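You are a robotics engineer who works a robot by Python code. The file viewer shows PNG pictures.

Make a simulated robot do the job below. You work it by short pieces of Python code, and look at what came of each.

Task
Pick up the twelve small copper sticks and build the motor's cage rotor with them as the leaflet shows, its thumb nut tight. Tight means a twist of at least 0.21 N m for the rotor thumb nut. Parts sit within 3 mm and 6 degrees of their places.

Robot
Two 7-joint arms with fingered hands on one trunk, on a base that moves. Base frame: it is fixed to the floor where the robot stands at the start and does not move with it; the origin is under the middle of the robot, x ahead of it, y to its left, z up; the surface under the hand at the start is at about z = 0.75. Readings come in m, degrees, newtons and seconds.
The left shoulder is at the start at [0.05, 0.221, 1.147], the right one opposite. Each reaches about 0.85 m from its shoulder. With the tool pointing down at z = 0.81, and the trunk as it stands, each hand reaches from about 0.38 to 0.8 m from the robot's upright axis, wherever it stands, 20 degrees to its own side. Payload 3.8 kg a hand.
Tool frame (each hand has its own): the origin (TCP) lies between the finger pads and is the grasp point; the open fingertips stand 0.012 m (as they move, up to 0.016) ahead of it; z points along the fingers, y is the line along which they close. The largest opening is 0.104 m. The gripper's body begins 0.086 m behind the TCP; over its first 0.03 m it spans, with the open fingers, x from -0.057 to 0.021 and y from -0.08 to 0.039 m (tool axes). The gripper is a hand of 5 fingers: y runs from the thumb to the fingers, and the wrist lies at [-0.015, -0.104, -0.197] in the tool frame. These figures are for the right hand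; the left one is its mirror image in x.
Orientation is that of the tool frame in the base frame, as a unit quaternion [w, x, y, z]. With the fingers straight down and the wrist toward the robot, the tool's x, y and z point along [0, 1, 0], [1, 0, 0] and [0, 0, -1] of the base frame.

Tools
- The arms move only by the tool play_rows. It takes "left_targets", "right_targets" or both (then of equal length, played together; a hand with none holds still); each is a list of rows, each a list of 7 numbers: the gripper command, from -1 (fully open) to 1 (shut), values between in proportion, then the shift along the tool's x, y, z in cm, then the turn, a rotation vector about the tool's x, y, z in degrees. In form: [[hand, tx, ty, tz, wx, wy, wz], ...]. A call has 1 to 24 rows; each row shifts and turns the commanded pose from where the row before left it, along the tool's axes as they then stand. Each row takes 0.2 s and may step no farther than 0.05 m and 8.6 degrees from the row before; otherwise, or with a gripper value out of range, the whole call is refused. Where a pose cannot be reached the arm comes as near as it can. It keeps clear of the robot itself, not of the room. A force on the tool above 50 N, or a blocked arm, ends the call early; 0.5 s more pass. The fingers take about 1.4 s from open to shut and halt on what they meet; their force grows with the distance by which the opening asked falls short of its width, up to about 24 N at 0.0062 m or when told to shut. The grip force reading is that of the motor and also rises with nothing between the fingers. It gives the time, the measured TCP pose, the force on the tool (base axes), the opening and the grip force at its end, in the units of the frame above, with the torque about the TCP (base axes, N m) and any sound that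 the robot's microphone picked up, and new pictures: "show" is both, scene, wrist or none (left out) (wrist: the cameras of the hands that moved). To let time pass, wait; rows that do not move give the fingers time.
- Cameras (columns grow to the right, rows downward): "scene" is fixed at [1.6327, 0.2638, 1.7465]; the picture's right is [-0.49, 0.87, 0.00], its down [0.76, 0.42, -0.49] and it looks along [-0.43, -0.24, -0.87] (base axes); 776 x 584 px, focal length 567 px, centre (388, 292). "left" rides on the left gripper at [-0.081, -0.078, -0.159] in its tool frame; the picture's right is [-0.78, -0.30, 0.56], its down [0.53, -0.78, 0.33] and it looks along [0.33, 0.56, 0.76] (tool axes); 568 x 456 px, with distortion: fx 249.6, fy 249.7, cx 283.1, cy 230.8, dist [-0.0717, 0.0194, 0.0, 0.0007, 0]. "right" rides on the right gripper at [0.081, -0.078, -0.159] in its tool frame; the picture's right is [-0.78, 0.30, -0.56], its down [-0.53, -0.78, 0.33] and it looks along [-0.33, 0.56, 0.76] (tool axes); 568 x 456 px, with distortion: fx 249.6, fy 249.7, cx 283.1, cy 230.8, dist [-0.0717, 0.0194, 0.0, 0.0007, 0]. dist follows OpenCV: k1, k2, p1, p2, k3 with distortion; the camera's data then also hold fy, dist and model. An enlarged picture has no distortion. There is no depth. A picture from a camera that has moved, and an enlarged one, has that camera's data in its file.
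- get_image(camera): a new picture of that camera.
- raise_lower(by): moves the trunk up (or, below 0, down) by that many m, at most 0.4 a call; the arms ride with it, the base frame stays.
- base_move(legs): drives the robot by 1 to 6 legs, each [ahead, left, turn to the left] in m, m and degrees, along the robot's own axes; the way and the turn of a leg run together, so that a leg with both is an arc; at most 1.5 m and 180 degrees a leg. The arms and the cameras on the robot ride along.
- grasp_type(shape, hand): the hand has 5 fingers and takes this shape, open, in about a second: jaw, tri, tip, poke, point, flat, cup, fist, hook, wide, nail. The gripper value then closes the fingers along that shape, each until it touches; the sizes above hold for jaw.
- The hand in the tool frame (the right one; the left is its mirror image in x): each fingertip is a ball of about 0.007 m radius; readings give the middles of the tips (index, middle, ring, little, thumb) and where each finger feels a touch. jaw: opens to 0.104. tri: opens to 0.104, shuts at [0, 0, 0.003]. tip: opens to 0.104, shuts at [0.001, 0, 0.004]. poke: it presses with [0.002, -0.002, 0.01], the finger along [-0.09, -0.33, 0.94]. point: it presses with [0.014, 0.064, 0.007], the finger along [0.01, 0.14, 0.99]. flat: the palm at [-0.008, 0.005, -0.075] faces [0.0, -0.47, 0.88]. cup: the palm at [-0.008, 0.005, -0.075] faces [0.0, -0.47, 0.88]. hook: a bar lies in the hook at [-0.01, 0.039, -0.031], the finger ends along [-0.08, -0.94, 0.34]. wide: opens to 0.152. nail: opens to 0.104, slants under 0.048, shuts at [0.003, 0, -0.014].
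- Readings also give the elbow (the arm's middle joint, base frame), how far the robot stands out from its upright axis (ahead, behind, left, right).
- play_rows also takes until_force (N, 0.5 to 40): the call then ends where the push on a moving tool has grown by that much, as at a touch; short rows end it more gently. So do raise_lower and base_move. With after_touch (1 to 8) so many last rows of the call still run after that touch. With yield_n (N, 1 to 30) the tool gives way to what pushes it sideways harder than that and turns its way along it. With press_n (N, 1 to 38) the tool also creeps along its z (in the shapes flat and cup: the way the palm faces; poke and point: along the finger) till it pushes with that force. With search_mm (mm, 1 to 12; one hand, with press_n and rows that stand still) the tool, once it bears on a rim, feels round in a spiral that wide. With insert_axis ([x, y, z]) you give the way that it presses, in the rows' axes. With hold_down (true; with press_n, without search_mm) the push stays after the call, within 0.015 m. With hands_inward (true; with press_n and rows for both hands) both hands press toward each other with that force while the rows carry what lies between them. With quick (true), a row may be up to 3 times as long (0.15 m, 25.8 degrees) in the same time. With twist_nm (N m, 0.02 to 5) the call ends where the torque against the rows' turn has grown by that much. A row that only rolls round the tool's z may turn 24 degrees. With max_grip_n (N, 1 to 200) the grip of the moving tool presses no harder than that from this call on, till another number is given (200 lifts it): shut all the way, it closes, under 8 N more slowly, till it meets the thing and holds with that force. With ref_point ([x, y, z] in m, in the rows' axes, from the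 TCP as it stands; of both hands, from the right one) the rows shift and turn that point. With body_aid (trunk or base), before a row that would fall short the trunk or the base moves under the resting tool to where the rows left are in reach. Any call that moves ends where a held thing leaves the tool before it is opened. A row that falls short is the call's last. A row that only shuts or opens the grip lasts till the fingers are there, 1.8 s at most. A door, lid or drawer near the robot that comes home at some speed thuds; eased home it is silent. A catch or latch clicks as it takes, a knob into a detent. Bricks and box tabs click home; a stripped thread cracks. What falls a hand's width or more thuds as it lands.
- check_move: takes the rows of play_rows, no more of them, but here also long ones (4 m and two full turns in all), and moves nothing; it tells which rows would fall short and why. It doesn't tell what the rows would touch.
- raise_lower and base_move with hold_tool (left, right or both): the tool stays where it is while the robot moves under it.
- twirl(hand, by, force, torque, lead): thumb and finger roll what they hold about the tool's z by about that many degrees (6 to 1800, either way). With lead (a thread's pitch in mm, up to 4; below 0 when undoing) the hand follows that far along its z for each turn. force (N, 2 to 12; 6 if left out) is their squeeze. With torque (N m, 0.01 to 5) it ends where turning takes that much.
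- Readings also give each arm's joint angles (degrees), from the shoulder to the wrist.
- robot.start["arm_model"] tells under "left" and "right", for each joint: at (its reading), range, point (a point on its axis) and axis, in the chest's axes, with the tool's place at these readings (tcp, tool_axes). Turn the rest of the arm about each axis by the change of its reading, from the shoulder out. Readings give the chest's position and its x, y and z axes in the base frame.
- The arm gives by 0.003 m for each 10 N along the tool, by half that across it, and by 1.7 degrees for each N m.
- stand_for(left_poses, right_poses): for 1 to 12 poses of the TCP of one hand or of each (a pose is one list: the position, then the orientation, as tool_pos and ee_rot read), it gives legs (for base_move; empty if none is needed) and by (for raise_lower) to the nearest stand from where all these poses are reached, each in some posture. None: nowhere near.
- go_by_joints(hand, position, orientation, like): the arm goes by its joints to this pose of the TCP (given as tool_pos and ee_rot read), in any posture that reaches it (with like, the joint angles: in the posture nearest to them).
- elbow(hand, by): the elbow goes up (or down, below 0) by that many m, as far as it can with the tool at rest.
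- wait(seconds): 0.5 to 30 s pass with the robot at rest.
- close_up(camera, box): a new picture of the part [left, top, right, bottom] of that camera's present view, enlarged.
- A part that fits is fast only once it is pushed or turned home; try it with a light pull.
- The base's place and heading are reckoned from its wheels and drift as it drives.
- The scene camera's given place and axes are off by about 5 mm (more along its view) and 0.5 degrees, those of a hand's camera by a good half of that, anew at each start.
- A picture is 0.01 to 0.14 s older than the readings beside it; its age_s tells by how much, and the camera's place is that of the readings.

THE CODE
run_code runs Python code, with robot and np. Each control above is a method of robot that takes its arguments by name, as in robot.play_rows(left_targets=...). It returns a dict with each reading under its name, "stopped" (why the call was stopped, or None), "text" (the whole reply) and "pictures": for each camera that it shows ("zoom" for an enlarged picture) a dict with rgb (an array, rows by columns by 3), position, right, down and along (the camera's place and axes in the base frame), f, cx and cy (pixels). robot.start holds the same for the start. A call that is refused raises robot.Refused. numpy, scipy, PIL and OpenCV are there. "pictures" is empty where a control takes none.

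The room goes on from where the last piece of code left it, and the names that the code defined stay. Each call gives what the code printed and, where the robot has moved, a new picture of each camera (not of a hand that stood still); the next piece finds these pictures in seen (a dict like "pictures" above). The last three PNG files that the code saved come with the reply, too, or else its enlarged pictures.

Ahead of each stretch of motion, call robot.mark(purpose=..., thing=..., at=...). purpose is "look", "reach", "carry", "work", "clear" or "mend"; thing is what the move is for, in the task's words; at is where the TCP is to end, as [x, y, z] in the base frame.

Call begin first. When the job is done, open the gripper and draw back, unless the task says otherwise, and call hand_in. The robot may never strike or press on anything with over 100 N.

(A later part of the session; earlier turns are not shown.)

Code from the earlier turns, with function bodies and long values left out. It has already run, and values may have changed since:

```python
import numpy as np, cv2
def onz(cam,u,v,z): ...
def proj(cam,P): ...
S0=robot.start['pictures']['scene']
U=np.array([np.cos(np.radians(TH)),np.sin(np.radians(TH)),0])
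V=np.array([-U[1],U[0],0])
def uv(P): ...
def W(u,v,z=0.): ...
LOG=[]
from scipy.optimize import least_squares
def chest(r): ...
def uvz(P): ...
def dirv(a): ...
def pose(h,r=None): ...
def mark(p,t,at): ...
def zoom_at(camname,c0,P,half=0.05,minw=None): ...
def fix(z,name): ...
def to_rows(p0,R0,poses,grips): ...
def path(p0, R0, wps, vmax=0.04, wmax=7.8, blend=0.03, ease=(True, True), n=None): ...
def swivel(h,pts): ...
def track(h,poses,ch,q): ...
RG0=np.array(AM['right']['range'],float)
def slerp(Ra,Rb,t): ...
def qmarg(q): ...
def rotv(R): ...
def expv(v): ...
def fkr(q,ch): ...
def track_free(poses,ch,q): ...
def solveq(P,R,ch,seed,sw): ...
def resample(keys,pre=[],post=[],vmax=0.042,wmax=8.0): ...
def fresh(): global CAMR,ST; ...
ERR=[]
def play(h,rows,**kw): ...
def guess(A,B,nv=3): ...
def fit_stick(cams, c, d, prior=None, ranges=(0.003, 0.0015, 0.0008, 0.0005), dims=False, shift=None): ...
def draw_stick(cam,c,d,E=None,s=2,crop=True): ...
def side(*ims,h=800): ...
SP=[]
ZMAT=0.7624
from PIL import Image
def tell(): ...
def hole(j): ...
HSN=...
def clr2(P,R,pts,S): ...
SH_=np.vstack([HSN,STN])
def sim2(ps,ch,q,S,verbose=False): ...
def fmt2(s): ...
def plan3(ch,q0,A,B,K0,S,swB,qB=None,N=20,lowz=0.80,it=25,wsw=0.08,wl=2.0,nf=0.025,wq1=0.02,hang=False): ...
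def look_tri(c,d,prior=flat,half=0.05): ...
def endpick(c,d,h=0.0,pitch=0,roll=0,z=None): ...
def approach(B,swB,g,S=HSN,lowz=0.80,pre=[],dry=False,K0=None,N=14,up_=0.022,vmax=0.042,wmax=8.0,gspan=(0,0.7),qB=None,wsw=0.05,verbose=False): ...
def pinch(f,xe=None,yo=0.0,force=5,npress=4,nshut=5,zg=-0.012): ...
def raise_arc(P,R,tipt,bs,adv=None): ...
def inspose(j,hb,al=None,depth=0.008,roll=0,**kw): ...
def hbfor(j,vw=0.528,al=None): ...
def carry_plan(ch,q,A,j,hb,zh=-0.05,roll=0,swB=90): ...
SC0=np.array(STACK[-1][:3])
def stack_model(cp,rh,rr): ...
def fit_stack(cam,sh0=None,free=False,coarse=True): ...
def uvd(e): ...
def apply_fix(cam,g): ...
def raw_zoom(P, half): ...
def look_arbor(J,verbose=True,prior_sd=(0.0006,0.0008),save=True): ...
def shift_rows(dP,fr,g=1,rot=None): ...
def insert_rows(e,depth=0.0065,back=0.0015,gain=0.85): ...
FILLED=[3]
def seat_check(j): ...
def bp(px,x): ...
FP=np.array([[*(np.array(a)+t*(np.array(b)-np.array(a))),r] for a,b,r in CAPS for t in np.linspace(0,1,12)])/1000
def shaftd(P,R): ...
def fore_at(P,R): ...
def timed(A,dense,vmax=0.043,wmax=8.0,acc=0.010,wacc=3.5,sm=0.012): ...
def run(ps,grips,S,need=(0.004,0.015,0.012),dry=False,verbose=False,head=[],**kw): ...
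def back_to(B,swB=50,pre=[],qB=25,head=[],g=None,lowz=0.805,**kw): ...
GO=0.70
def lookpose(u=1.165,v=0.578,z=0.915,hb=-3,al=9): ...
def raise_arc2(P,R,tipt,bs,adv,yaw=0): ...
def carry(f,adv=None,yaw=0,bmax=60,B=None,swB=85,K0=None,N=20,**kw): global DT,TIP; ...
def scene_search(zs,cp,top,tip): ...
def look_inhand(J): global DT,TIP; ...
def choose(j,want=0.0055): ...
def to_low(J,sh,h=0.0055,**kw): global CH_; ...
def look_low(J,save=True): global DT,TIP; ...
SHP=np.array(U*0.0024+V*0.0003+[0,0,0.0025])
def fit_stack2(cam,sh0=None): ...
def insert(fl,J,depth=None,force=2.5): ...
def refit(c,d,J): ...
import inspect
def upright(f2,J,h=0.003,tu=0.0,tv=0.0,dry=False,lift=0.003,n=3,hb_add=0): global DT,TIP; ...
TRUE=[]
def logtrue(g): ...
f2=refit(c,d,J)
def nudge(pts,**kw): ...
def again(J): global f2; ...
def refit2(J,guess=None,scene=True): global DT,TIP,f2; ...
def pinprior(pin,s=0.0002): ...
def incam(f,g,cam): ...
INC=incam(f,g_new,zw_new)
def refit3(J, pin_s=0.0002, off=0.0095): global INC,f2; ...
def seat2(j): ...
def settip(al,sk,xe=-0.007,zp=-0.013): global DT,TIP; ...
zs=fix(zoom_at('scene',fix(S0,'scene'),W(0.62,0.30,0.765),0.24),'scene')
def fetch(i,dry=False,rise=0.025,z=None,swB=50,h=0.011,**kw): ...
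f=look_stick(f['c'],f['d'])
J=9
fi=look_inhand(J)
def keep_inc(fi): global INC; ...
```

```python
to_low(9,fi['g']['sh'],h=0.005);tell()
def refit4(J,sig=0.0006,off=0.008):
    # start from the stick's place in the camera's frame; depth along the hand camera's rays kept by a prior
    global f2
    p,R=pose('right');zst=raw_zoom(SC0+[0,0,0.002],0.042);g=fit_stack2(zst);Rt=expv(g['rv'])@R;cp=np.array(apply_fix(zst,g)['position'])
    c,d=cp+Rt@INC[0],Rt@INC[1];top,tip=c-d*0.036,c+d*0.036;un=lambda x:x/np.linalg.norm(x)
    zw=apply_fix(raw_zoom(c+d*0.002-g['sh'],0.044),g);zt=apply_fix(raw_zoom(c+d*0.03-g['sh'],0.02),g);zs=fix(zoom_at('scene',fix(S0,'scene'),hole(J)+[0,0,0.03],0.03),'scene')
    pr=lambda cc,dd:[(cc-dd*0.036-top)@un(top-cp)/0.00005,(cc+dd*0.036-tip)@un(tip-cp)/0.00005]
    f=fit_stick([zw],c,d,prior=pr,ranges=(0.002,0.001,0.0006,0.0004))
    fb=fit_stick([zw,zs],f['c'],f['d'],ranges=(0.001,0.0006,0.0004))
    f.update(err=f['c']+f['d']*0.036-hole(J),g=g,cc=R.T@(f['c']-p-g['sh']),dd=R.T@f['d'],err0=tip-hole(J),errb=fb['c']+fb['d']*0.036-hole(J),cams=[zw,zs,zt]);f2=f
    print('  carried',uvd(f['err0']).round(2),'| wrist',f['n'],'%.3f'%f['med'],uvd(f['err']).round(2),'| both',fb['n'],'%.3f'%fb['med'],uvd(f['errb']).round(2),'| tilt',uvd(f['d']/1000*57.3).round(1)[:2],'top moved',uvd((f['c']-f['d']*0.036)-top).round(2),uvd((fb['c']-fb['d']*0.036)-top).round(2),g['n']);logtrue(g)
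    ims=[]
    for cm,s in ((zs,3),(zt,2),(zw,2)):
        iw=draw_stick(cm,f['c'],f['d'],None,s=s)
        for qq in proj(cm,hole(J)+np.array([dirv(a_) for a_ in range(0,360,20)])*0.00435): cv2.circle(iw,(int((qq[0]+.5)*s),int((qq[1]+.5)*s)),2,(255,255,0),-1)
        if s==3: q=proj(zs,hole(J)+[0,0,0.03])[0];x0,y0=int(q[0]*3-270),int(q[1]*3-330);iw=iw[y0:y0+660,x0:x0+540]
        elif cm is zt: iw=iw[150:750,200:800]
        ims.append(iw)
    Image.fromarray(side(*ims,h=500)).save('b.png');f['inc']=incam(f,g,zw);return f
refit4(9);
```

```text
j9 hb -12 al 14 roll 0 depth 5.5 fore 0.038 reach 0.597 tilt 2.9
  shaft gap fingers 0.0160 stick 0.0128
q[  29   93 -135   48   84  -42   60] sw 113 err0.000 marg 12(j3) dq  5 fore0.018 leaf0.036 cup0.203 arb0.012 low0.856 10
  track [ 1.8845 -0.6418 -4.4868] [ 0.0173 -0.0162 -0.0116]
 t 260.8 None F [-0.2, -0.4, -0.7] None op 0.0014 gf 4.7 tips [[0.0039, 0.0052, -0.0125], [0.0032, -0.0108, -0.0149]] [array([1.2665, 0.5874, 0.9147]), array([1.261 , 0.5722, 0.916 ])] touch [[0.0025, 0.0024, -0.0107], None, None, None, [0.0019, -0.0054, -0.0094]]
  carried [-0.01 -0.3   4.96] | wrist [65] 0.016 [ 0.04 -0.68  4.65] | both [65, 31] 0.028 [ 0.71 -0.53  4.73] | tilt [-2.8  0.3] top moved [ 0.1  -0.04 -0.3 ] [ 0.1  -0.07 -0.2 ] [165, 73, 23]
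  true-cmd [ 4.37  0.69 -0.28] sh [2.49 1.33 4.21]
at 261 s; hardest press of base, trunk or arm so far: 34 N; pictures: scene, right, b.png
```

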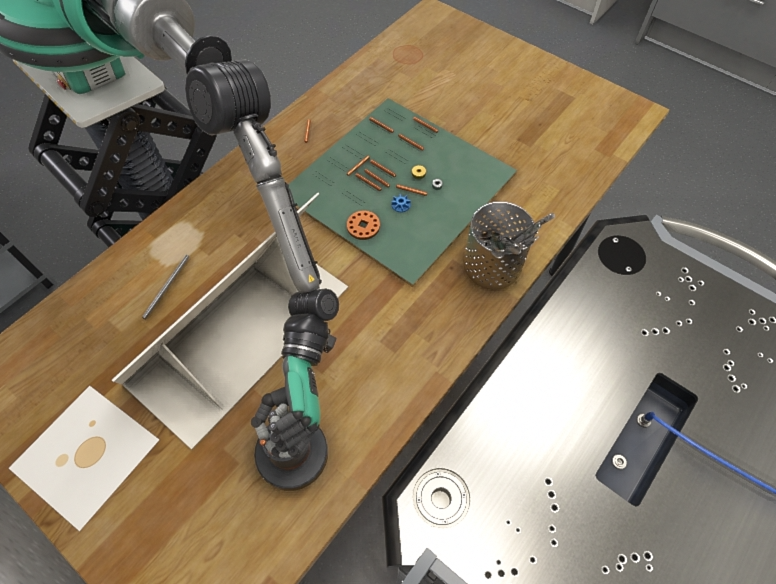

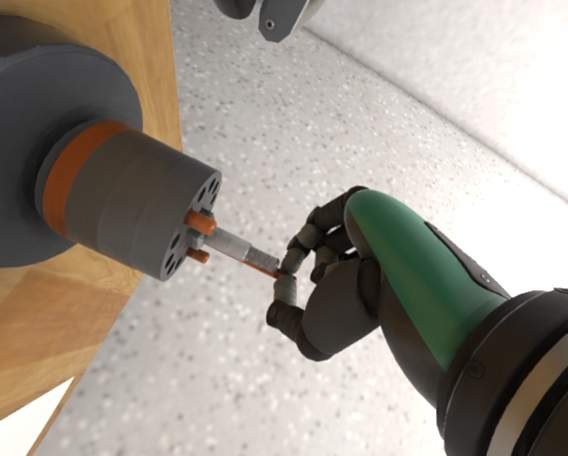

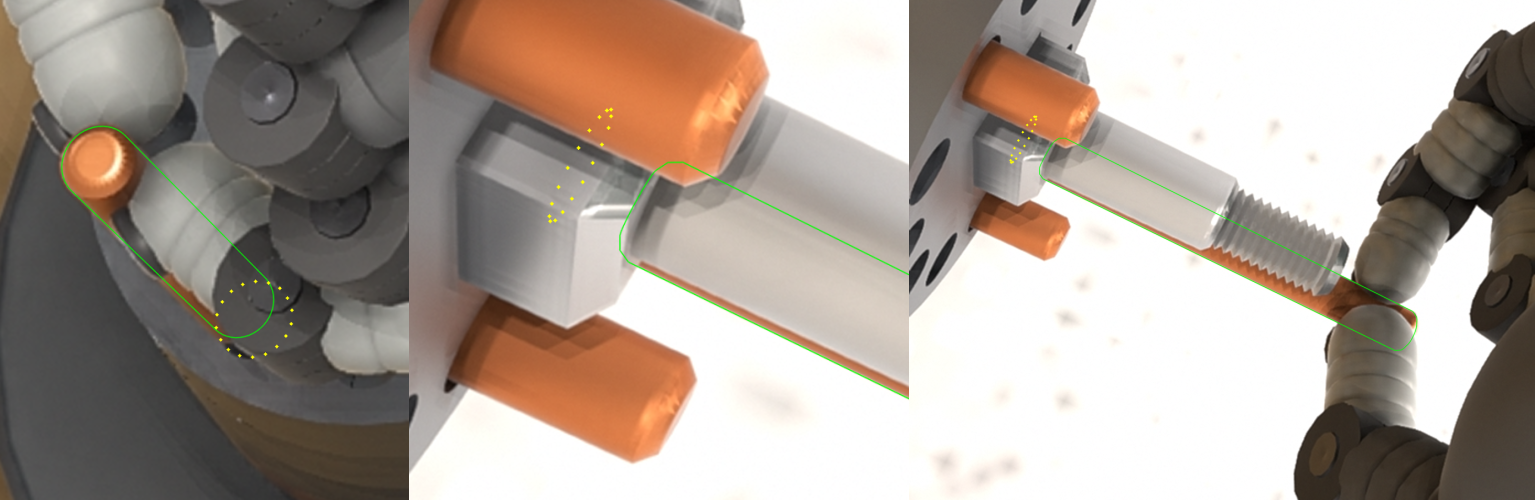

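```python
for e in ERR[-26:]: print(e[0],e[1].round(1),e[2].round(2),e[3])
for t in TRUE: print(t[0],t[1].round(2))
print(ST['chest position'],[ (l.get('clock'),l.get('chest position')) for l in LOG[-6:]] if isinstance(LOG[-1],dict) else type(LOG[-1]))
```

```text
194.7 [ 0.9 -2.3  0.5] [ 0.19 -0.04 -0.1 ] False
200.1 [ 2.1 -2.2  0.8] [ 0.09  0.37 -0.09] False
203.2 [0. 0. 0.] [0. 0. 0.] False
206.0 [ 1.6  1.3 -0.9] [ 0.02 -0.33 -0.29] False
214.4 [ 1.4 -0.5  2.8] [-0.25 -0.43 -0.08] False
215.5 [ 2.  -2.5  0.2] [-0.33 -0.31 -0.01] False
217.0 [ 1.5 -2.7  0.7] [-0.2  -0.41  0.04] False
219.1 [ 3.7 -1.4  0. ] [-0.25 -0.43 -0.  ] False
222.8 [-0.6  0.3  0.4] [-0.41 -0.26 -0.06] False
226.3 [0. 0. 0.] [0. 0. 0.] False
231.3 [1.2 0.2 1.4] [ 0.03  0.15 -0.09] False
233.8 [ 0.9 -0.7  0.1] [ 0.02 -0.17  0.07] False
235.3 [ 0.3 -1.3  0.6] [-0.01 -0.24  0.08] False
236.9 [ 2.5 -0.6 -0.9] [-0.26 -0.35  0.15] False
238.2 [ 0.9 -1.  -0. ] [-0.22 -0.17  0.06] False
239.3 [ 1.5 -0.9  0.9] [-0.07 -0.09 -0.2 ] False
240.2 [ 2.4 -0.7  1.4] [-0.14 -0.2  -0.14] False
241.4 [ 0.7 -1.5 -0.7] [-0.12 -0.17 -0.01] False
242.6 [ 0.  -1.3  0. ] [0.05 0.02 0.03] False
243.5 [ 1.4 -0.7  0.1] [-0.01  0.02 -0.04] False
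244.5 [ 0.7 -0.6  0.4] [-0.01 -0.02  0.06] False
246.0 [ 0.7 -0.9  0.3] [-0.02 -0.01  0.05] False
250.1 [ 0.8 -0.9 -2. ] [ 0.01 -0.01 -0.06] False
253.2 [0. 0. 0.] [0. 0. 0.] False
258.5 [ 3.4 -0.3 -2.7] [ 0.2  -0.05  0.1 ] False
260.8 [ 1.9 -0.6 -4.5] [ 0.02 -0.02 -0.01] False
238.2 [ 3.89 -0.61  3.46]
239.3 [ 3.3  -1.47  4.17]
240.2 [ 2.63 -0.66  3.76]
241.4 [ 3.31 -0.61  3.55]
242.6 [ 2.59 -1.16  2.2 ]
243.5 [ 2.66 -0.88  3.02]
244.5 [ 2.48 -0.42  3.63]
260.8 [ 4.37  0.69 -0.28]
[1.0681, -0.7728, 1.1908] [(244.5, [1.0688, -0.7722, 1.1929]), (246.0, [1.0688, -0.7723, 1.1929]), (250.1, [1.0681, -0.7723, 1.1927]), (253.2, [1.0682, -0.7726, 1.1927]), (258.5, [1.0681, -0.7728, 1.1908]), (260.8, [1.0681, -0.7728, 1.1908])]
at 261 s; hardest press of base, trunk or arm so far: 34 N; pictures: none, as the robot has not moved
```

```python
def plunge(e,depth=4.5,aim=(-0.2,0)):
    du,dv=aim[0]-e[0],aim[1]-e[1];z0=e[2];tot=z0+depth
    pts=[(du*0.9,dv*0.9,-max(z0-2.6,0.3)),(du,dv,-(max(z0-2.6,0.3)+tot)/2),(du,dv,-tot)]
    if np.hypot(du,dv)>1.2: pts=[(du*0.6,dv*0.6,pts[0][2]*0.4),(du,dv,pts[0][2])]+pts[1:]
    mark('work','copper stick into its hole',pose('right')[0]+(U*du+V*dv-np.array([0,0,tot]))/1000);nudge(pts)
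plunge((0.55,-0.55,4.7));refit4(9);
```

```text
track [ 3.144  -0.1621 -4.4832] [ 0.0005 -0.0478  0.0226]
 t 261.7 None F [-0.3, -0.4, -0.1] None op 0.0014 gf 4.4 tips [[0.0039, 0.0052, -0.0125], [0.0032, -0.0108, -0.0149]] [array([1.267 , 0.5885, 0.9055]), array([1.2615, 0.5733, 0.9068])] touch [[0.0019, 0.0025, -0.01], None, None, None, [0.002, -0.005, -0.0102]]
  carried [-0.68 -0.52 -4.44] | wrist [47] 0.013 [-0.69 -0.61 -4.67] | both [47, 30] 0.023 [ 0.06 -0.45 -4.66] | tilt [-2.8  0.4] top moved [ 0.08 -0.06 -0.24] [ 0.14 -0.05 -0.2 ] [161, 67, 24]
  true-cmd [ 4.47 -0.29 -0.47] sh [ 1.33 -0.13  4.01]
at 262 s; hardest press of base, trunk or arm so far: 34 N; pictures: scene, right, b.png
```

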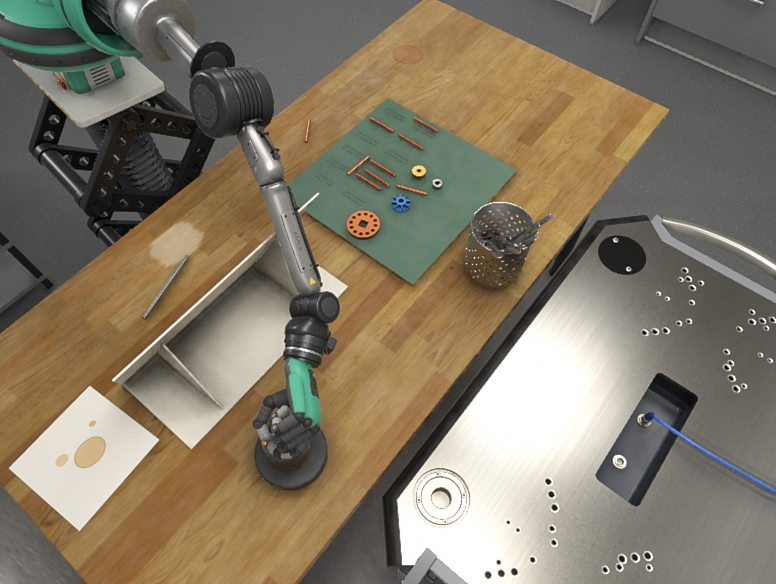

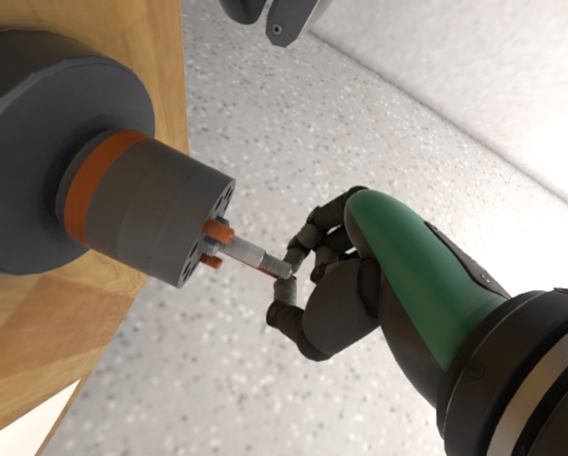

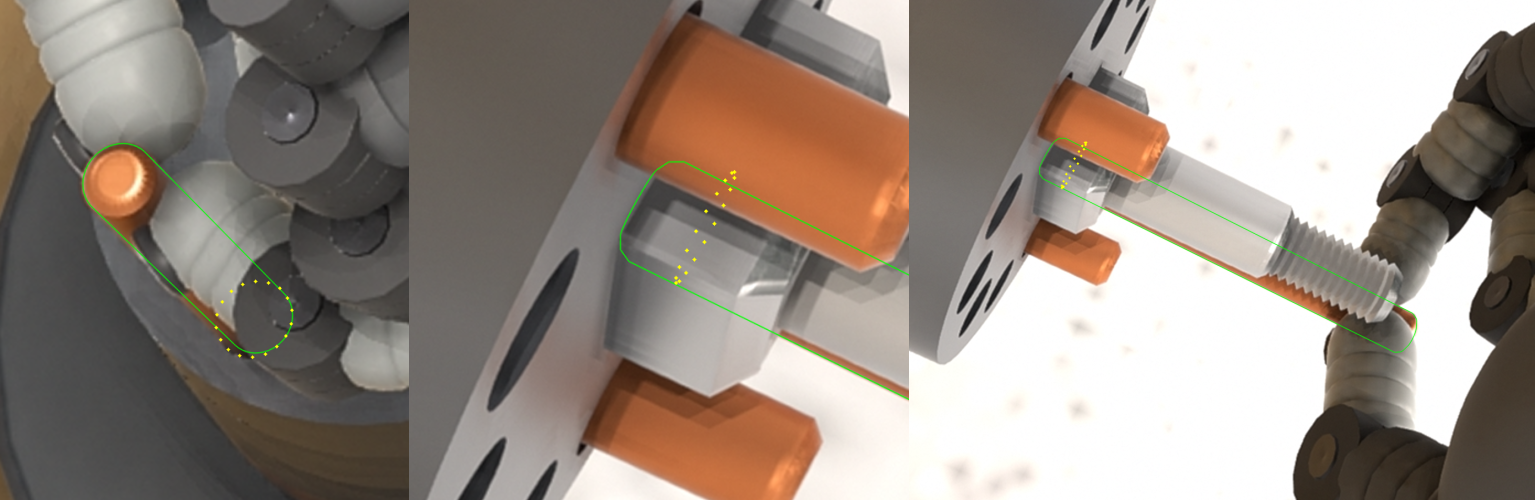

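```python
OBJ={'nut':(onz(zs,992/2,631/2,ZMAT+0.016),0.0158,0.016),'spacer':(onz(zs,1099/2,701/2,ZMAT+0.014),0.0107,0.014),'fan':(onz(zs,889/2,803/2,ZMAT+0.017),0.0215,0.016),'cB':(W(0.7871,0.3788,0.773),0.035,0.011)}
print({k:uv(v[0]) for k,v in OBJ.items()})
FPO=FP.copy()
FPO[:24,1]-=0.006*np.clip(1-(-FP[:24,2]-0.015)/0.07,0,1);FPO[24:48,1]+=0.008*np.clip(1-(-FP[24:48,2]-0.013)/0.08,0,1);FPO[72:84,1]+=0.005
LEFT=[2,4,5,6,7,8,9,10,11]
def matgap(P,R,F,skip):
    A=P+F[:,:3]@R.T;out={}
    for k,(c,r,h) in OBJ.items(): out[k]=(np.hypot(np.maximum(np.hypot(*(A[:,:2]-c[:2]).T)-r,0),np.maximum(A[:,2]-ZMAT-h,0))-F[:,3]).min()
    for i in LEFT:
        if i in skip: continue
        c,d=SP[i];c=np.array([c[0],c[1],ZMAT+0.0039]);s=np.clip((A-c)@d,-0.0325,0.0325);out[i]=(np.linalg.norm(A-c-np.outer(s,d),axis=1)-0.0039-F[:,3]).min()
    return out
def pickgap(i,skip=(),sgn=-1,off=0):
    c,d=SP[i];P,R=endpick(c,sgn*d,h=0.0005);P=P+R[:,0]*off;g1=matgap(P,R,FPO,[i,*skip]);g2=matgap(P,R,FP,[i,*skip])
    tipt=np.array([0.065,0,-0.0125]);g3={}
    for P_,R_ in raise_arc2(P,R,tipt,np.arange(2,40,2),np.zeros(3)):
        for k,v in matgap(P_,R_,FP,[i,*skip]).items(): g3[k]=min(g3.get(k,1),v)
    print(i,{k:(round(g1[k]*1000,1),round(g2[k]*1000,1),round(g3[k]*1000,1)) for k in g1 if min(g1[k],g2[k],g3[k])<0.012})
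for i in LEFT: pickgap(i)
print('other end')
for i in (5,7,8,10): pickgap(i,sgn=1)
```

```text
{'nut': array([0.5986, 0.3903]), 'spacer': array([0.6014, 0.4431]), 'fan': array([0.6923, 0.4091]), 'cB': array([0.7871, 0.3788])}
2 {}
4 {'nut': (np.float64(3.4), np.float64(6.5), np.float64(7.2)), 'spacer': (np.float64(3.4), np.float64(3.4), np.float64(6.3)), 'fan': (np.float64(6.9), np.float64(8.4), np.float64(8.2))}
5 {7: (np.float64(-5.3), np.float64(-1.3), np.float64(0.3)), 8: (np.float64(-5.2), np.float64(-3.6), np.float64(-1.2))}
6 {}
7 {5: (np.float64(-1.9), np.float64(-0.5), np.float64(1.9)), 8: (np.float64(5.9), np.float64(10.3), np.float64(11.7))}
8 {5: (np.float64(-6.5), np.float64(-5.4), np.float64(-3.1)), 7: (np.float64(8.9), np.float64(14.5), np.float64(15.9))}
9 {}
10 {8: (np.float64(-6.1), np.float64(-5.3), np.float64(-3.1))}
11 {}
other end
5 {7: (np.float64(-2.4), np.float64(-0.8), np.float64(1.5)), 8: (np.float64(-6.3), np.float64(-5.3), np.float64(-3.0))}
7 {5: (np.float64(-5.4), np.float64(-2.8), np.float64(-1.0)), 8: (np.float64(8.8), np.float64(14.4), np.float64(15.9)), 10: (np.float64(12.0), np.float64(11.0), np.float64(11.9))}
8 {5: (np.float64(-4.6), np.float64(-2.9), np.float64(-0.6)), 7: (np.float64(5.8), np.float64(10.2), np.float64(11.6)), 10: (np.float64(11.9), np.float64(12.0), np.float64(12.9))}
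10 {7: (np.float64(-5.6), np.float64(-4.4), np.float64(-2.1))}
at 262 s; hardest press of base, trunk or arm so far: 34 N; pictures: none, as the robot has not moved
```

```python
FILLED.append(9)
for sw in (50,30):
    fetch(4,dry=True,swB=sw)
```

```text
q[  74   90 -113   65  163  -41  -95] sw  39 err0.001 marg  1(j5) dq 10 fore0.018 leaf0.054 cup0.052 arb0.010 low0.773 22
NOT RUN
q[  75   90 -114   65  163  -41  -95] sw  39 err0.001 marg  1(j5) dq  9 fore0.018 leaf0.053 cup0.053 arb0.010 low0.773 22
NOT RUN
at 262 s; hardest press of base, trunk or arm so far: 34 N; pictures: none, as the robot has not moved
```

```python
print(RG0.T)
ch=chest(ST)
def postures(P,R,seeds=((34,101,-79,98,37,-42,117),(74,90,-113,65,150,-41,-95),(60,120,-100,80,90,-20,0),(60,110,-90,80,-20,20,90)),sws=(0,20,40,60,80)):
    seen_=[]
    for sw in sws:
        for sd in seeds:
            q,e=solveq(P,R,ch,np.array(sd,float),sw)
            if e>0.001 or any(abs(q-x).max()<4 for x in seen_): continue
            seen_.append(q);pts=fkr(q,ch)[2];c=clr2(P,R,pts,HSN);print('   sw %d'%swivel('right',pts),np.round(q).astype(int),'marg %.0f'%qmarg(q).min(),' '.join('%s %.3f'%kv for kv in c.items()))
for i,sg in ((4,-1),(4,1),(5,-1),(6,-1)):
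    print(i,sg);postures(*endpick(SP[i][0],sg*SP[i][1],h=0))
```

```text
[[ -66.  -23. -147.    2. -164. -115. -172.]
 [ 170.  147.  147.  144.  164.  115.  172.]]
4 -1
   sw 0 [-18  68  11  63 116 -53 -76] marg 48 fore 0.049 leaf 0.160 cup 0.074 arb 0.431 low 0.762
   sw 20 [-21  79  -3  63 -41  46  96] marg 45 fore 0.059 leaf 0.160 cup 0.074 arb 0.431 low 0.762
   sw 20 [-21  79  -3  63 139 -46 -84] marg 25 fore 0.059 leaf 0.160 cup 0.074 arb 0.431 low 0.762
   sw 39 [ 50  88 -90  63 -15  41  83] marg 57 fore 0.080 leaf 0.160 cup 0.074 arb 0.431 low 0.762
   sw 38 [ 31  88 -70  63 163 -41 -96] marg 1 fore 0.078 leaf 0.160 cup 0.074 arb 0.431 low 0.762
   sw 59 [-59 102   3  63  14  41  68] marg 7 fore 0.104 leaf 0.160 cup 0.074 arb 0.431 low 0.762
   sw 79 [-62 112 -11  63  41  45  55] marg 4 fore 0.126 leaf 0.160 cup 0.074 arb 0.431 low 0.762
4 1
   sw 0 [  31   68  -45   75   59 -103  157] marg 12 fore 0.105 leaf 0.227 cup 0.184 arb 0.498 low 0.762
   sw 19 [ 67  73 -94  75  76 -92 161] marg 11 fore 0.132 leaf 0.227 cup 0.184 arb 0.498 low 0.762
   sw 39 [ 100   67 -141   75   93  -81  162] marg 6 fore 0.181 leaf 0.227 cup 0.184 arb 0.498 low 0.762
5 -1
   sw 0 [ 129  125 -144   99   85  -34  -29] marg 3 fore 0.061 leaf 0.097 cup 0.188 arb 0.431 low 0.762
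   sw 0 [ 129  125 -144   99  -95   34  151] marg 3 fore 0.061 leaf 0.097 cup 0.188 arb 0.431 low 0.762
   sw 20 [ 108  113 -137   99   99  -20  -30] marg 10 fore 0.067 leaf 0.097 cup 0.188 arb 0.431 low 0.762
   sw 20 [ 108  113 -137   99  -80   20  150] marg 10 fore 0.067 leaf 0.097 cup 0.188 arb 0.431 low 0.762
   sw 40 [  63  103 -107   99  -34    7  117] marg 40 fore 0.081 leaf 0.097 cup 0.188 arb 0.431 low 0.762
   sw 40 [  63  103 -107   99  146   -7  -63] marg 18 fore 0.081 leaf 0.097 cup 0.188 arb 0.431 low 0.762
   sw 59 [ -1 106 -56  99  65  13  30] marg 41 fore 0.100 leaf 0.097 cup 0.188 arb 0.431 low 0.762
   sw 79 [-33 117 -39  99  89  27  21] marg 30 fore 0.117 leaf 0.097 cup 0.188 arb 0.431 low 0.762
6 -1
   sw 0 [ -6  70  -7  83  83 -33 -17] marg 60 fore 0.087 leaf 0.234 cup 0.198 arb 0.551 low 0.762
   sw 0 [ -6  70  -7  83 -97  33 163] marg 9 fore 0.087 leaf 0.234 cup 0.198 arb 0.551 low 0.762
   sw 20 [ 23  83 -50  83  99 -20 -18] marg 61 fore 0.107 leaf 0.234 cup 0.198 arb 0.551 low 0.762
   sw 20 [ 23  83 -50  83 -81  20 162] marg 10 fore 0.107 leaf 0.234 cup 0.198 arb 0.551 low 0.762
   sw 36 [ 107   80 -146   83  127  -11  -33] marg 1 fore 0.139 leaf 0.234 cup 0.198 arb 0.551 low 0.762
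   sw 36 [ 107   80 -146   83  -53   11  146] marg 1 fore 0.139 leaf 0.234 cup 0.198 arb 0.551 low 0.762
   sw 59 [-56 115   1  83  52  10  58] marg 10 fore 0.193 leaf 0.234 cup 0.198 arb 0.551 low 0.762
   sw 79 [-58 129 -12  83  84  22  42] marg 8 fore 0.230 leaf 0.234 cup 0.198 arb 0.551 low 0.762
at 262 s; hardest press of base, trunk or arm so far: 34 N; pictures: none, as the robot has not moved
```

```python
import time
print(ST['right_joint angles']);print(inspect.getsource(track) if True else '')
def jguess(qa,qb,ch,A,B,nv=3,zmin=(0.93,0.9,0.86)):
    K=[]
    for t,(Pg,Rg),z in zip(np.arange(1,nv+1)/(nv+1),guess(A,B,nv),zmin):
        R=fkr((1-t)*qa+t*qb,ch)[1];K.append((np.array([Pg[0],Pg[1],max(Pg[2],z)]),R))
    return K
def plan_fetch(B,q0,A,qT=None,swB=50,qB=25,wsw=0.05,rise=0.025):
    pre=[(A[0]+[0,0,rise*0.6],A[1]),(A[0]+[0,0,rise]-U*0.008,A[1])];A1=pre[-1];qA=track_free(path(*A,pre,0.02,5,0.005)[0],ch,q0)[-1][0]
    B1=(B[0]+[0,0,0.022],B[1])
    K0=[(np.array([P[0],P[1],max(P[2],0.86)]),R) for P,R in guess(A1,B1)] if qT is None else jguess(qA,qT,ch,A1,B1)
    k,cost=plan3(ch,qA,A1,B1,K0,HSN,swB,lowz=0.805,qB=qB,wsw=wsw)
    ps=timed(A,resample(k,pre=pre,post=[B]),acc=0.014,wacc=4);s=sim2(ps,ch,q0,HSN);print('  fetch',fmt2(s),len(ps),'cost %.1f'%cost);return ps,s
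q0=np.array(ST['right_joint angles']);A=pose('right');t0=time.time();RES={}
for i,qT,sw in ((4,np.array([50,88,-90,63,-15,41,83.]),50),(4,np.array([20,79,-45,63,139,-46,-84.]),15),(5,np.array([-1,106,-56,99,65,13,30.]),60),(5,None,50),(6,None,50),(6,np.array([-20,115,-35,83,52,10,58.]),55)):
    B=endpick(SP[i][0],-SP[i][1],h=0.011);print(i,sw);RES[i,sw]=plan_fetch(B,q0,A,qT,sw,qB=None,wsw=0.1)
print(time.time()-t0)
```

```text
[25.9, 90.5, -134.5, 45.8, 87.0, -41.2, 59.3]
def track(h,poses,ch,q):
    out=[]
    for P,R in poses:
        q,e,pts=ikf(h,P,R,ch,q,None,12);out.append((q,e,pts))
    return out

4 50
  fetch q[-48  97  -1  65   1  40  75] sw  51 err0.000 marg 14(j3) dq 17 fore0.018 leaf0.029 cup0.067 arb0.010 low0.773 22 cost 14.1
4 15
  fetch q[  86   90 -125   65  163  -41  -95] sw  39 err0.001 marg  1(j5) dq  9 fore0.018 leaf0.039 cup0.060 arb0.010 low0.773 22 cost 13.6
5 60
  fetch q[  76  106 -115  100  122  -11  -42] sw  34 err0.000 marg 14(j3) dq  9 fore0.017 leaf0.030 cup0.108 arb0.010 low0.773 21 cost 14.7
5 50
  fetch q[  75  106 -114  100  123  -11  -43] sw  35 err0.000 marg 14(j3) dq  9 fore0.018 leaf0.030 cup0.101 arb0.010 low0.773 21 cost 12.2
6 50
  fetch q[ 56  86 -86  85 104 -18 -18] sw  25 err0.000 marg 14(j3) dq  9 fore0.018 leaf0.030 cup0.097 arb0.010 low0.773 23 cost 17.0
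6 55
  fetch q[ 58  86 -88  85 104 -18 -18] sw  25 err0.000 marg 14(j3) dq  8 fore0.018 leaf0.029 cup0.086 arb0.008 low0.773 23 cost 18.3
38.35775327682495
at 262 s; hardest press of base, trunk or arm so far: 34 N; pictures: none, as the robot has not moved
```

```python
def plan_carry(A,q0,tipt,adv,yaw,bmax=60,B=None,swB=85,N=20,qB=22,K0=None):
    pv=raise_arc2(*A,tipt,np.arange(2,bmax+0.1,2),adv,yaw);qA=track_free(pv,ch,q0)[-1][0];B=B or lookpose()
    if K0 is None: K0=[(np.array([P[0],P[1],max(P[2],0.9)]),R) for P,R in guess(pv[-1],B)]
    k,cost=plan3(ch,qA,pv[-1],B,K0,SH_,swB,qB=qB,hang=True,wsw=0.05,lowz=0.80,N=N)
    ps=timed(A,resample(k,pre=pv),vmax=0.042,wmax=7.8,acc=0.009,wacc=3,sm=0.02);s=sim2(ps,ch,q0,SH_);print('  carry',fmt2(s),len(ps),'cost %.1f'%cost,'qA',np.round(qA).astype(int));return ps,s
ps,s=RES[4,15];print(np.round(s['Q'][-6:]).astype(int))
print(robot.check_move(right_targets=to_rows(*A,ps,[GO]*len(ps)))['text'])
for key in ((4,15),(5,50),(6,50)):
    i=key[0];P,R=endpick(SP[i][0],-SP[i][1],h=0);print(key)
    for yaw in (0,-25):
        plan_carry((P,R),RES[key][1]['q'],np.array([0.065,0,-0.0125]),V*0.02+U*0.005,yaw)
```

```text
[[  84  108 -113   76  131  -40  -63]
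 [  88  104 -117   74  137  -41  -71]
 [  92   99 -122   72  144  -42  -79]
 [  94   95 -126   69  151  -42  -86]
 [  93   91 -130   66  159  -42  -92]
 [  86   90 -125   65  163  -41  -95]]
every row is in reach
right fingertips at the last pose, as now bent (base frame): [[0.914, -0.079, 0.783], [0.922, -0.065, 0.827], [0.922, -0.049, 0.834], [0.922, -0.038, 0.839], [0.931, -0.076, 0.785]]
(4, 15)
  carry q[ 128  140 -112   76  163   79 -170] sw -16 err0.004 marg  1(j5) dq 14 fore-0.007 leaf0.027 cup0.081 arb0.062 low0.763 39 cost 145.7 qA [  70  109 -116  110  129   35 -104]
  carry q[ 128  140 -112   76  163   79 -170] sw -16 err0.004 marg  1(j5) dq 18 fore-0.007 leaf0.029 cup0.075 arb0.062 low0.763 40 cost 143.4 qA [  59  102 -104  116  163   60 -118]
(5, 50)
  carry q[ 128  140 -112   76  163   79 -170] sw -16 err0.006 marg  1(j2) dq 57 fore-0.007 leaf0.016 cup0.028 arb0.062 low0.763 52 cost 530.6 qA [ -27  110  -33  128  166   77 -100]
  carry q[ 128  140 -112   76  163   79 -170] sw -16 err0.043 marg  1(j3) dq126 fore-0.007 leaf0.028 cup0.035 arb0.062 low0.763 50 cost 299.8 qA [ -28   87  -13  124  180   95 -119]
(6, 50)
  carry q[  49  116 -112   76   40  -69   55] sw  65 err0.000 marg 18(j6) dq 27 fore0.024 leaf0.029 cup0.070 arb0.062 low0.763 30 cost 13.3 qA [ 54  82 -88 112  -7 -70  48]
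  carry q[  48  116 -111   76   40  -69   56] sw  66 err0.000 marg  9(j6) dq 27 fore0.024 leaf0.029 cup0.077 arb0.062 low0.763 31 cost 11.9 qA [ 57  70 -86 104   7 -93  51]
at 262 s; hardest press of base, trunk or arm so far: 34 N; pictures: scene
```

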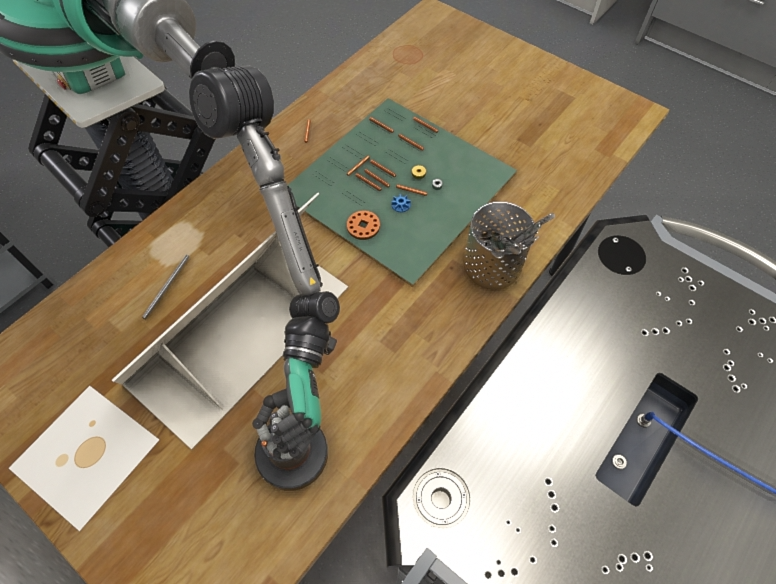

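```python
def plan_fetch2(B,q0,A,psc,swB,qB=None,wsw=0.05,rise=0.025,nv=4,N=22):
    pre=[(A[0]+[0,0,rise*0.6],A[1]),(A[0]+[0,0,rise]-U*0.008,A[1])];A1=pre[-1];qA=track_free(path(*A,pre,0.02,5,0.005)[0],ch,q0)[-1][0]
    B1=(B[0]+[0,0,0.018],B[1]);n=len(psc)
    K0=[(psc[k][0]+[0,0,0.0 if psc[k][0][2]>0.9 else 0.015],psc[k][1]) for k in np.round(np.linspace(n-3,0,nv+2)[1:-1]).astype(int)]
    k,cost=plan3(ch,qA,A1,B1,K0,HSN,swB,lowz=0.80,qB=qB,wsw=wsw,N=N)
    ps=timed(A,resample(k,pre=pre,post=[B]),acc=0.014,wacc=4);s=sim2(ps,ch,q0,HSN);print('  fetch',fmt2(s),len(ps),'cost %.1f'%cost);return ps,s
TT=np.array([0.065,0,-0.0125])
for i,sw,sd in ((4,39,(50,88,-90,63,-15,41,83)),(5,40,(63,103,-107,99,-34,7,117))):
    P,R=endpick(SP[i][0],-SP[i][1],h=0);qT=solveq(P,R,ch,np.array(sd,float),sw)[0];print(i,qT.round())
    psc,sc=plan_carry((P,R),qT,TT,V*0.02+U*0.005,-20)
    RES[i]=plan_fetch2(endpick(SP[i][0],-SP[i][1],h=0.011),q0,A,psc,sw)
    psc,sc=plan_carry((P,R),RES[i][1]['q'],TT,V*0.02+U*0.005,-20)
    print(np.round(sc['Q'][::3]).astype(int))
```

```text
4 [ 40.  88. -79.  63. -16.  41.  84.]
  carry q[  84  125 -119   76   19  -78   39] sw  35 err0.000 marg  1(j3) dq 23 fore0.028 leaf0.030 cup0.055 arb0.062 low0.763 32 cost 17.7 qA [ 113  117 -144  115  -22  -47   40]
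  fetch q[ 43  89 -81  65 -17  41  85] sw  39 err0.000 marg 14(j3) dq 11 fore0.018 leaf0.029 cup0.046 arb0.010 low0.773 25 cost 16.2
  carry q[  82  124 -119   76   21  -78   41] sw  37 err0.000 marg  2(j3) dq 22 fore0.029 leaf0.028 cup0.056 arb0.062 low0.763 32 cost 17.3 qA [ 110  116 -143  115  -22  -48   42]
[[  42   89  -82   66  -15   38   82]
 [  49  101  -91   89   -1   11   58]
 [ 103  115 -134  107   -6  -16   33]
 [ 117  122 -145  115  -21  -43   34]
 [ 111  131 -135  117  -31  -39   31]
 [ 104  139 -119  115  -33  -28   30]
 [  83  139  -99  110   -7  -30   26]
 [  75  135  -93  105    9  -48   24]
 [  76  130  -98   97   13  -67   29]
 [  79  127 -109   85   17  -77   36]
 [  82  125 -118   77   20  -78   40]]
5 [  63.  103. -107.   99.  -34.    7.  117.]
  carry q[ -5 112 -88  76  61 -54  70] sw 100 err0.000 marg 13(j6) dq 24 fore0.035 leaf0.029 cup0.110 arb0.062 low0.763 27 cost 9.6 qA [  4  92 -48 126  -1 -91  64]
  fetch q[ 36 105 -84 100   9   7  79] sw  47 err0.000 marg 14(j3) dq 10 fore0.018 leaf0.030 cup0.103 arb0.010 low0.773 25 cost 13.4
  carry q[  58  118 -115   76   35  -72   52] sw  58 err0.000 marg 12(j6) dq 12 fore0.024 leaf0.029 cup0.130 arb0.062 low0.763 27 cost 10.2 qA [ 54  91 -98 126  -2 -91  63]
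[[  42  103  -89  101   10    3   75]
 [  55  107 -100  116   -1  -24   71]
 [  56  103 -102  126   -9  -58   67]
 [  57   92 -101  126   -3  -90   63]
 [  55   94 -103  122   -1 -101   62]
 [  55  102 -105  116    6 -101   63]
 [  57  113 -104  105   20  -90   60]
 [  59  113 -105   83   33  -83   51]
 [  58  117 -112   77   35  -74   51]]
at 262 s; hardest press of base, trunk or arm so far: 34 N; pictures: none, as the robot has not moved
```

```python
i=4;P,R=endpick(SP[i][0],-SP[i][1],h=0)
qT=solveq(P,R,ch,np.array((0,95,-50,63,0,41,75.)),50)[0];print(qT.round())
for yaw,adv in ((-20,V*0.02+U*0.005),(-40,V*0.04+U*0.02)):
    psc,sc=plan_carry((P,R),qT,TT,adv,yaw)
RES[i]=plan_fetch2(endpick(SP[i][0],-SP[i][1],h=0.011),q0,A,psc,52,qB=0,wsw=0.2)
print(np.round(RES[i][1]['Q'][::2]).astype(int))
psc,sc=plan_carry((P,R),RES[i][1]['q'],TT,V*0.04+U*0.02,-40)
print(np.round(sc['Q'][::3]).astype(int))
```

```text
[-65.  96.  16.  63.  -0.  40.  75.]
  carry q[  4  73 -63   3  58 -59  23] sw-116 err0.164 marg  1(j1) dq100 fore-0.005 leaf0.035 cup0.034 arb0.062 low0.763 59 cost 1722.1 qA [-139   77   90  115  -22  -56   68]
  carry q[  10   71  141    3 -151  -57   21] sw  35 err0.156 marg  1(j1) dq109 fore0.012 leaf0.035 cup0.081 arb0.062 low0.763 62 cost 1510.2 qA [-140   81   96  113   -3  -70   64]
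  fetch q[-52 121 -19  86 -76 -27 171] sw  80 err0.122 marg  1(j2) dq 33 fore0.018 leaf0.063 cup0.017 arb0.010 low0.773 46 cost 867.6
[[  27   93 -133   47   84  -42   59]
 [  30  105 -123   58   63  -42   63]
 [  28  118 -118   66   39  -31   74]
 [  37  129 -116   66   11  -18   83]
 [  46  136 -106   60   -4   -2   81]
 [  42  138  -97   54   -4   10   80]
 [  31  138  -91   48   -2   19   87]
 [  17  138  -86   42    1   28   96]
 [   3  136  -81   32    3   38  107]
 [ -13  126  -73   11    6   52  116]
 [ -25  123  -60    4    2   57  122]
 [ -35  122  -34    4  -14   56  126]
 [ -44  124  -22   11  -19   48  131]
 [ -31  133  -39   49  -28   19  148]
 [ -43  146  -50   73   -3  -13  143]
 [ -47  141  -40   88    8  -45  125]
 [ -59  137  -31   94    6  -69  125]
 [ -65  136  -29  100   -3  -74  130]
 [ -60  137  -35  103  -18  -65  141]
 [ -55  137  -40  100  -39  -53  157]
 [ -21  114  -45   92  -85  -22  171]
 [ -26  109  -31   95  -90  -14  171]
 [ -51  122  -19   88  -76  -27  171]]
  carry q[-31 114 -76  76  71 -46  74] sw 115 err0.113 marg  1(j7) dq 20 fore0.033 leaf0.029 cup0.081 arb0.062 low0.763 28 cost 10.1 qA [-40 122 -25 113   9 -68  94]
[[-53 121 -20  85 -76 -29 171]
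 [-45 122 -30  91 -83 -34 171]
 [-34 123 -40 106 -44 -45 126]
 [-38 125 -33 114  -9 -60 106]
 [-42 125 -26 113  13 -71  96]
 [-43 125 -31 111  25 -81  93]
 [-35 125 -46 104  40 -71  91]
 [-31 119 -57  86  60 -59  78]
 [-31 115 -70  77  69 -50  73]
 [-31 114 -76  76  71 -46  74]]
at 262 s; hardest press of base, trunk or arm so far: 34 N; pictures: none, as the robot has not moved
```

```python
settip(11,-1,xe=-0.005)
def sim_hole(qL,j,hb=None,al=14):
    P,R=inspose(j,hbfor(j,al=12) if hb is None else hb,al,0.004);P=P-SHP;L=lookpose()
    ps=[((1-t)*L[0]+t*P+[0,0,0.02*np.sin(np.pi*t)],slerp(L[1],R,t)) for t in np.linspace(0.1,1,10)];s=sim2(ps,ch,qL,HSN);return 'j%d '%j+fmt2(s)
P,R=endpick(SP[4][0],-SP[4][1],h=0)
for qs in ((40,88,-79,63,-16,41,84),(20,90,-62,63,-12,41,82),(0,91,-44,63,-9,41,80)):
    qT=track('right',[(P,R)],ch,np.array(qs,float))[0];print(qT[0].round(),'sw %.0f'%swivel('right',qT[2]))
    psc,sc=plan_carry((P,R),qT[0],TT,V*0.03+U*0.01,-30)
    for j in (10,2): print('   ',sim_hole(sc['q'],j))
```

```text
[ 40.  88. -79.  63. -16.  41.  84.] sw 39
  carry q[  94  128 -119   76   12  -80   33] sw  24 err0.000 marg  1(j3) dq 23 fore0.022 leaf0.030 cup0.063 arb0.062 low0.763 32 cost 18.5 qA [ 112  112 -145  114  -16  -59   44]
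    j10 q[ 116  121 -140   41   16  -62   35] sw  27 err0.000 marg  7(j3) dq  7 fore-0.011 leaf0.039 cup0.202 arb0.003 low0.847
    j2 q[ 113  120 -138   49   18  -71   37] sw  27 err0.000 marg  9(j3) dq  5 fore-0.008 leaf0.039 cup0.198 arb0.013 low0.847
[ 22.  87. -60.  63. -18.  41.  85.] sw 38
  carry q[  66  120 -116   76   31  -74   49] sw  52 err0.000 marg  1(j3) dq 34 fore0.035 leaf0.031 cup0.043 arb0.062 low0.763 35 cost 21.4 qA [ 133  129 -152  114  -18  -54   23]
    j10 q[ 111  118 -145   41   24  -61   39] sw  37 err0.000 marg  1(j3) dq 17 fore-0.006 leaf0.039 cup0.202 arb0.003 low0.847
    j2 q[  99  112 -146   49   37  -67   45] sw  50 err0.000 marg  1(j3) dq 19 fore0.005 leaf0.039 cup0.198 arb0.013 low0.847
[  3.  87. -40.  63. -21.  42.  86.] sw 35
  carry q[  76  123 -118   76   25  -76   44] sw  43 err0.012 marg  1(j2) dq 48 fore0.032 leaf0.035 cup0.035 arb0.062 low0.763 38 cost 26.8 qA [ 145  146 -151  114  -18  -48    2]
    j10 q[ 111  118 -146   41   25  -61   39] sw  38 err0.000 marg  1(j3) dq 15 fore-0.005 leaf0.039 cup0.202 arb0.003 low0.847
    j2 q[  99  112 -146   49   37  -67   45] sw  50 err0.000 marg  1(j3) dq  8 fore0.005 leaf0.039 cup0.198 arb0.013 low0.847
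at 262 s; hardest press of base, trunk or arm so far: 34 N; pictures: none, as the robot has not moved
```

```python
def solve_q1(P,R,q1,q2,seed):
    def res(q):
        p,Rt,pts,J=fkr(q,ch);return np.concatenate([(P-p)*1000,np.degrees(rotv(R@Rt.T))*2,[(q[0]-q1)*0.05,(q[1]-q2)*0.15]])
    q=least_squares(res,np.array(seed,float)).x;return track('right',[(P,R)],ch,q)[0]
P,R=endpick(SP[4][0],-SP[4][1],h=0);CAND={}
for q1,q2 in ((70,80),(85,80),(95,78)):
    qT=solve_q1(P,R,q1,q2,(q1,q2,-40-q1,63,-10,41,80));print(qT[0].round(),'sw %.0f'%swivel('right',qT[2]))
    psc,sc=plan_carry((P,R),qT[0],TT,V*0.03+U*0.01,-30);CAND[q1]=(qT[0],psc,sc)
    for j in (10,2): print('   ',sim_hole(sc['q'],j))
```

```text
[  71.   88. -113.   63.  -13.   41.   82.] sw 41
  carry q[  69  121 -117   76   29  -75   47] sw  49 err0.000 marg 26(j2) dq 12 fore0.027 leaf0.031 cup0.063 arb0.062 low0.763 28 cost 11.7 qA [  71  102 -114  114  -13  -62   59]
    j10 q[ 111  118 -145   41   24  -61   39] sw  37 err0.000 marg  1(j3) dq 17 fore-0.006 leaf0.039 cup0.202 arb0.003 low0.847
    j2 q[  99  112 -146   49   37  -67   45] sw  50 err0.000 marg  1(j3) dq 15 fore0.005 leaf0.039 cup0.198 arb0.013 low0.847
[  88.   87. -131.   63.  -10.   41.   81.] sw 43
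  carry q[  46  116 -111   76   41  -68   57] sw  68 err0.000 marg 17(j3) dq 21 fore0.028 leaf0.029 cup0.081 arb0.062 low0.763 28 cost 10.3 qA [  55  101 -100  114  -12  -63   62]
    j10 q[  30   87 -146   41   96  -38   56] sw 123 err0.000 marg  1(j3) dq 21 fore0.008 leaf0.039 cup0.202 arb0.003 low0.847
    j2 q[  53   96 -140   49   70  -54   56] sw  92 err0.000 marg  7(j3) dq  8 fore0.018 leaf0.039 cup0.198 arb0.013 low0.847
[ 101.   86. -146.   63.   -7.   41.   79.] sw 45
  carry q[  38  115 -108   76   45  -66   59] sw  73 err0.000 marg  2(j3) dq 33 fore0.026 leaf0.030 cup0.067 arb0.062 low0.763 27 cost 9.4 qA [ 45 100 -90 114 -12 -63  64]
    j10 q[  31   87 -146   41   96  -38   56] sw 123 err0.000 marg  1(j3) dq 20 fore0.008 leaf0.039 cup0.202 arb0.003 low0.847
    j2 q[  43   95 -132   49   73  -53   57] sw  96 err0.000 marg 15(j3) dq  7 fore0.018 leaf0.039 cup0.198 arb0.013 low0.847
at 262 s; hardest press of base, trunk or arm so far: 34 N; pictures: none, as the robot has not moved
```

```python
def plan_fetch2(B,q0,A,psc,swB,qB=None,wsw=0.05,wq1=0.02,rise=0.025,nv=4,N=22):
    pre=[(A[0]+[0,0,rise*0.6],A[1]),(A[0]+[0,0,rise]-U*0.008,A[1])];A1=pre[-1];qA=track_free(path(*A,pre,0.02,5,0.005)[0],ch,q0)[-1][0]
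    B1=(B[0]+[0,0,0.018],B[1]);n=len(psc)
    K0=[(psc[k][0]+[0,0,0.0 if psc[k][0][2]>0.9 else 0.015],psc[k][1]) for k in np.round(np.linspace(n-3,0,nv+2)[1:-1]).astype(int)]
    k,cost=plan3(ch,qA,A1,B1,K0,HSN,swB,lowz=0.80,qB=qB,wsw=wsw,N=N,wq1=wq1)
    ps=timed(A,resample(k,pre=pre,post=[B]),acc=0.014,wacc=4);s=sim2(ps,ch,q0,HSN);print('  fetch',fmt2(s),len(ps),'cost %.1f'%cost);return ps,s
RES[4]=plan_fetch2(endpick(SP[4][0],-SP[4][1],h=0.011),q0,A,CAND[85][1],44,qB=78,wq1=0.08,wsw=0.1)
print(np.round(RES[4][1]['Q'][::2]).astype(int));print([uvz(P_).round(3).tolist() for P_,R_ in RES[4][0][::2]])
psc,sc=plan_carry((P,R),RES[4][1]['q'],TT,V*0.03+U*0.01,-30)
for j in (10,7): print('   ',sim_hole(sc['q'],j))
```

```text
fetch q[  71   89 -110   65  -16   41   85] sw  39 err0.000 marg 14(j3) dq 10 fore0.018 leaf0.030 cup0.061 arb0.010 low0.773 25 cost 13.5
[[  27   93 -133   47   84  -42   59]
 [  32  101 -121   56   69  -49   58]
 [  34  105 -107   64   59  -56   54]
 [  35  108  -98   73   51  -59   52]
 [  36  110  -92   84   41  -58   54]
 [  37  112  -90   94   29  -53   58]
 [  39  113  -92  100   15  -45   64]
 [  42  114  -95  103   -1  -35   73]
 [  50  113 -100  101  -18  -21   83]
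 [  64  111 -107   95  -29   -2   89]
 [  71  105 -108   85  -28   19   89]
 [  72   95 -107   71  -23   38   89]
 [  71   89 -110   65  -16   41   85]]
[[1.278, 0.581, 0.916], [1.241, 0.585, 0.927], [1.163, 0.596, 0.915], [1.08, 0.601, 0.901], [0.997, 0.594, 0.886], [0.926, 0.578, 0.87], [0.867, 0.558, 0.852], [0.815, 0.536, 0.834], [0.766, 0.512, 0.819], [0.719, 0.486, 0.807], [0.678, 0.461, 0.796], [0.644, 0.437, 0.787], [0.637, 0.432, 0.767]]
  carry q[  72  122 -117   76   27  -75   46] sw  47 err0.000 marg 25(j2) dq 12 fore0.026 leaf0.032 cup0.063 arb0.062 low0.763 28 cost 12.0 qA [  73  102 -116  114  -13  -62   59]
    j10 q[ 111  118 -145   41   24  -61   39] sw  37 err0.000 marg  1(j3) dq 17 fore-0.006 leaf0.039 cup0.202 arb0.003 low0.847
    j7 q[ 106  116 -146   44   35  -71   41] sw  43 err0.000 marg  1(j3) dq 15 fore-0.002 leaf0.039 cup0.201 arb0.008 low0.847
at 262 s; hardest press of base, trunk or arm so far: 34 N; pictures: none, as the robot has not moved
```

```python
RES[4]=plan_fetch2(endpick(SP[4][0],-SP[4][1],h=0.011),q0,A,CAND[85][1],52,qB=90,wq1=0.12,wsw=0.2)
ps=RES[4][0]
def pathgap(ps,F,skip):
    g={}
    for (P0,R0),(P1,R1) in zip(ps[:-1],ps[1:]):
        for t in (0.33,0.67,1):
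            for k,v in matgap((1-t)*P0+t*P1,slerp(R0,R1,t),F,skip).items(): g[k]=min(g.get(k,1),v)
    return {k:round(float(v)*1000,1) for k,v in g.items() if v<0.02}
print(pathgap(ps,FPO,[]))
psc,sc=plan_carry((P,R),RES[4][1]['q'],TT,V*0.03+U*0.01,-30)
for j in (10,7): print('   ',sim_hole(sc['q'],j))
```

```text
fetch q[  82   89 -121   65  -16   41   85] sw  39 err0.000 marg 14(j3) dq 11 fore0.018 leaf0.030 cup0.063 arb0.010 low0.773 25 cost 20.0
{'nut': 7.5, 'spacer': 8.0, 'fan': 10.2, 4: 9.0}
  carry q[  54  117 -113   76   37  -71   53] sw  61 err0.000 marg 25(j3) dq 13 fore0.028 leaf0.029 cup0.078 arb0.062 low0.763 28 cost 10.7 qA [  62  101 -106  114  -12  -62   61]
    j10 q[  30   87 -146   41   96  -38   56] sw 123 err0.000 marg  1(j3) dq 21 fore0.008 leaf0.039 cup0.202 arb0.003 low0.847
    j7 q[  42   91 -146   44   94  -50   53] sw 112 err0.000 marg  1(j3) dq 28 fore0.013 leaf0.039 cup0.201 arb0.008 low0.847
at 262 s; hardest press of base, trunk or arm so far: 34 N; pictures: none, as the robot has not moved
```

```python
def retime(A,ps,nmax=24,**kw):
    for k in (1,1.04,1.08,1.12):
        o=timed(A,ps,vmax=min(0.043*k,0.048),wmax=min(8.0*k,8.45),acc=0.014*k,wacc=4*k,sm=0.004)
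        if len(o)<=nmax: break
    return o
def release():
    mark('clear','copper stick in its hole',pose('right')[0]);play('right',[[GO,0,0,0,0,0,0]]);return seat2(None)
g=release();Image.open('b.png').save('c.png')
ps2=retime(pose('right'),ps);print(len(ps2),ST['right_opening'])
```

```text
track [ 3.1472 -0.1525 -4.2082] [ 0.0121 -0.0399  0.0276]
24 0.0164
at 263 s; hardest press of base, trunk or arm so far: 34 N; pictures: scene, right, b.png, c.png
```

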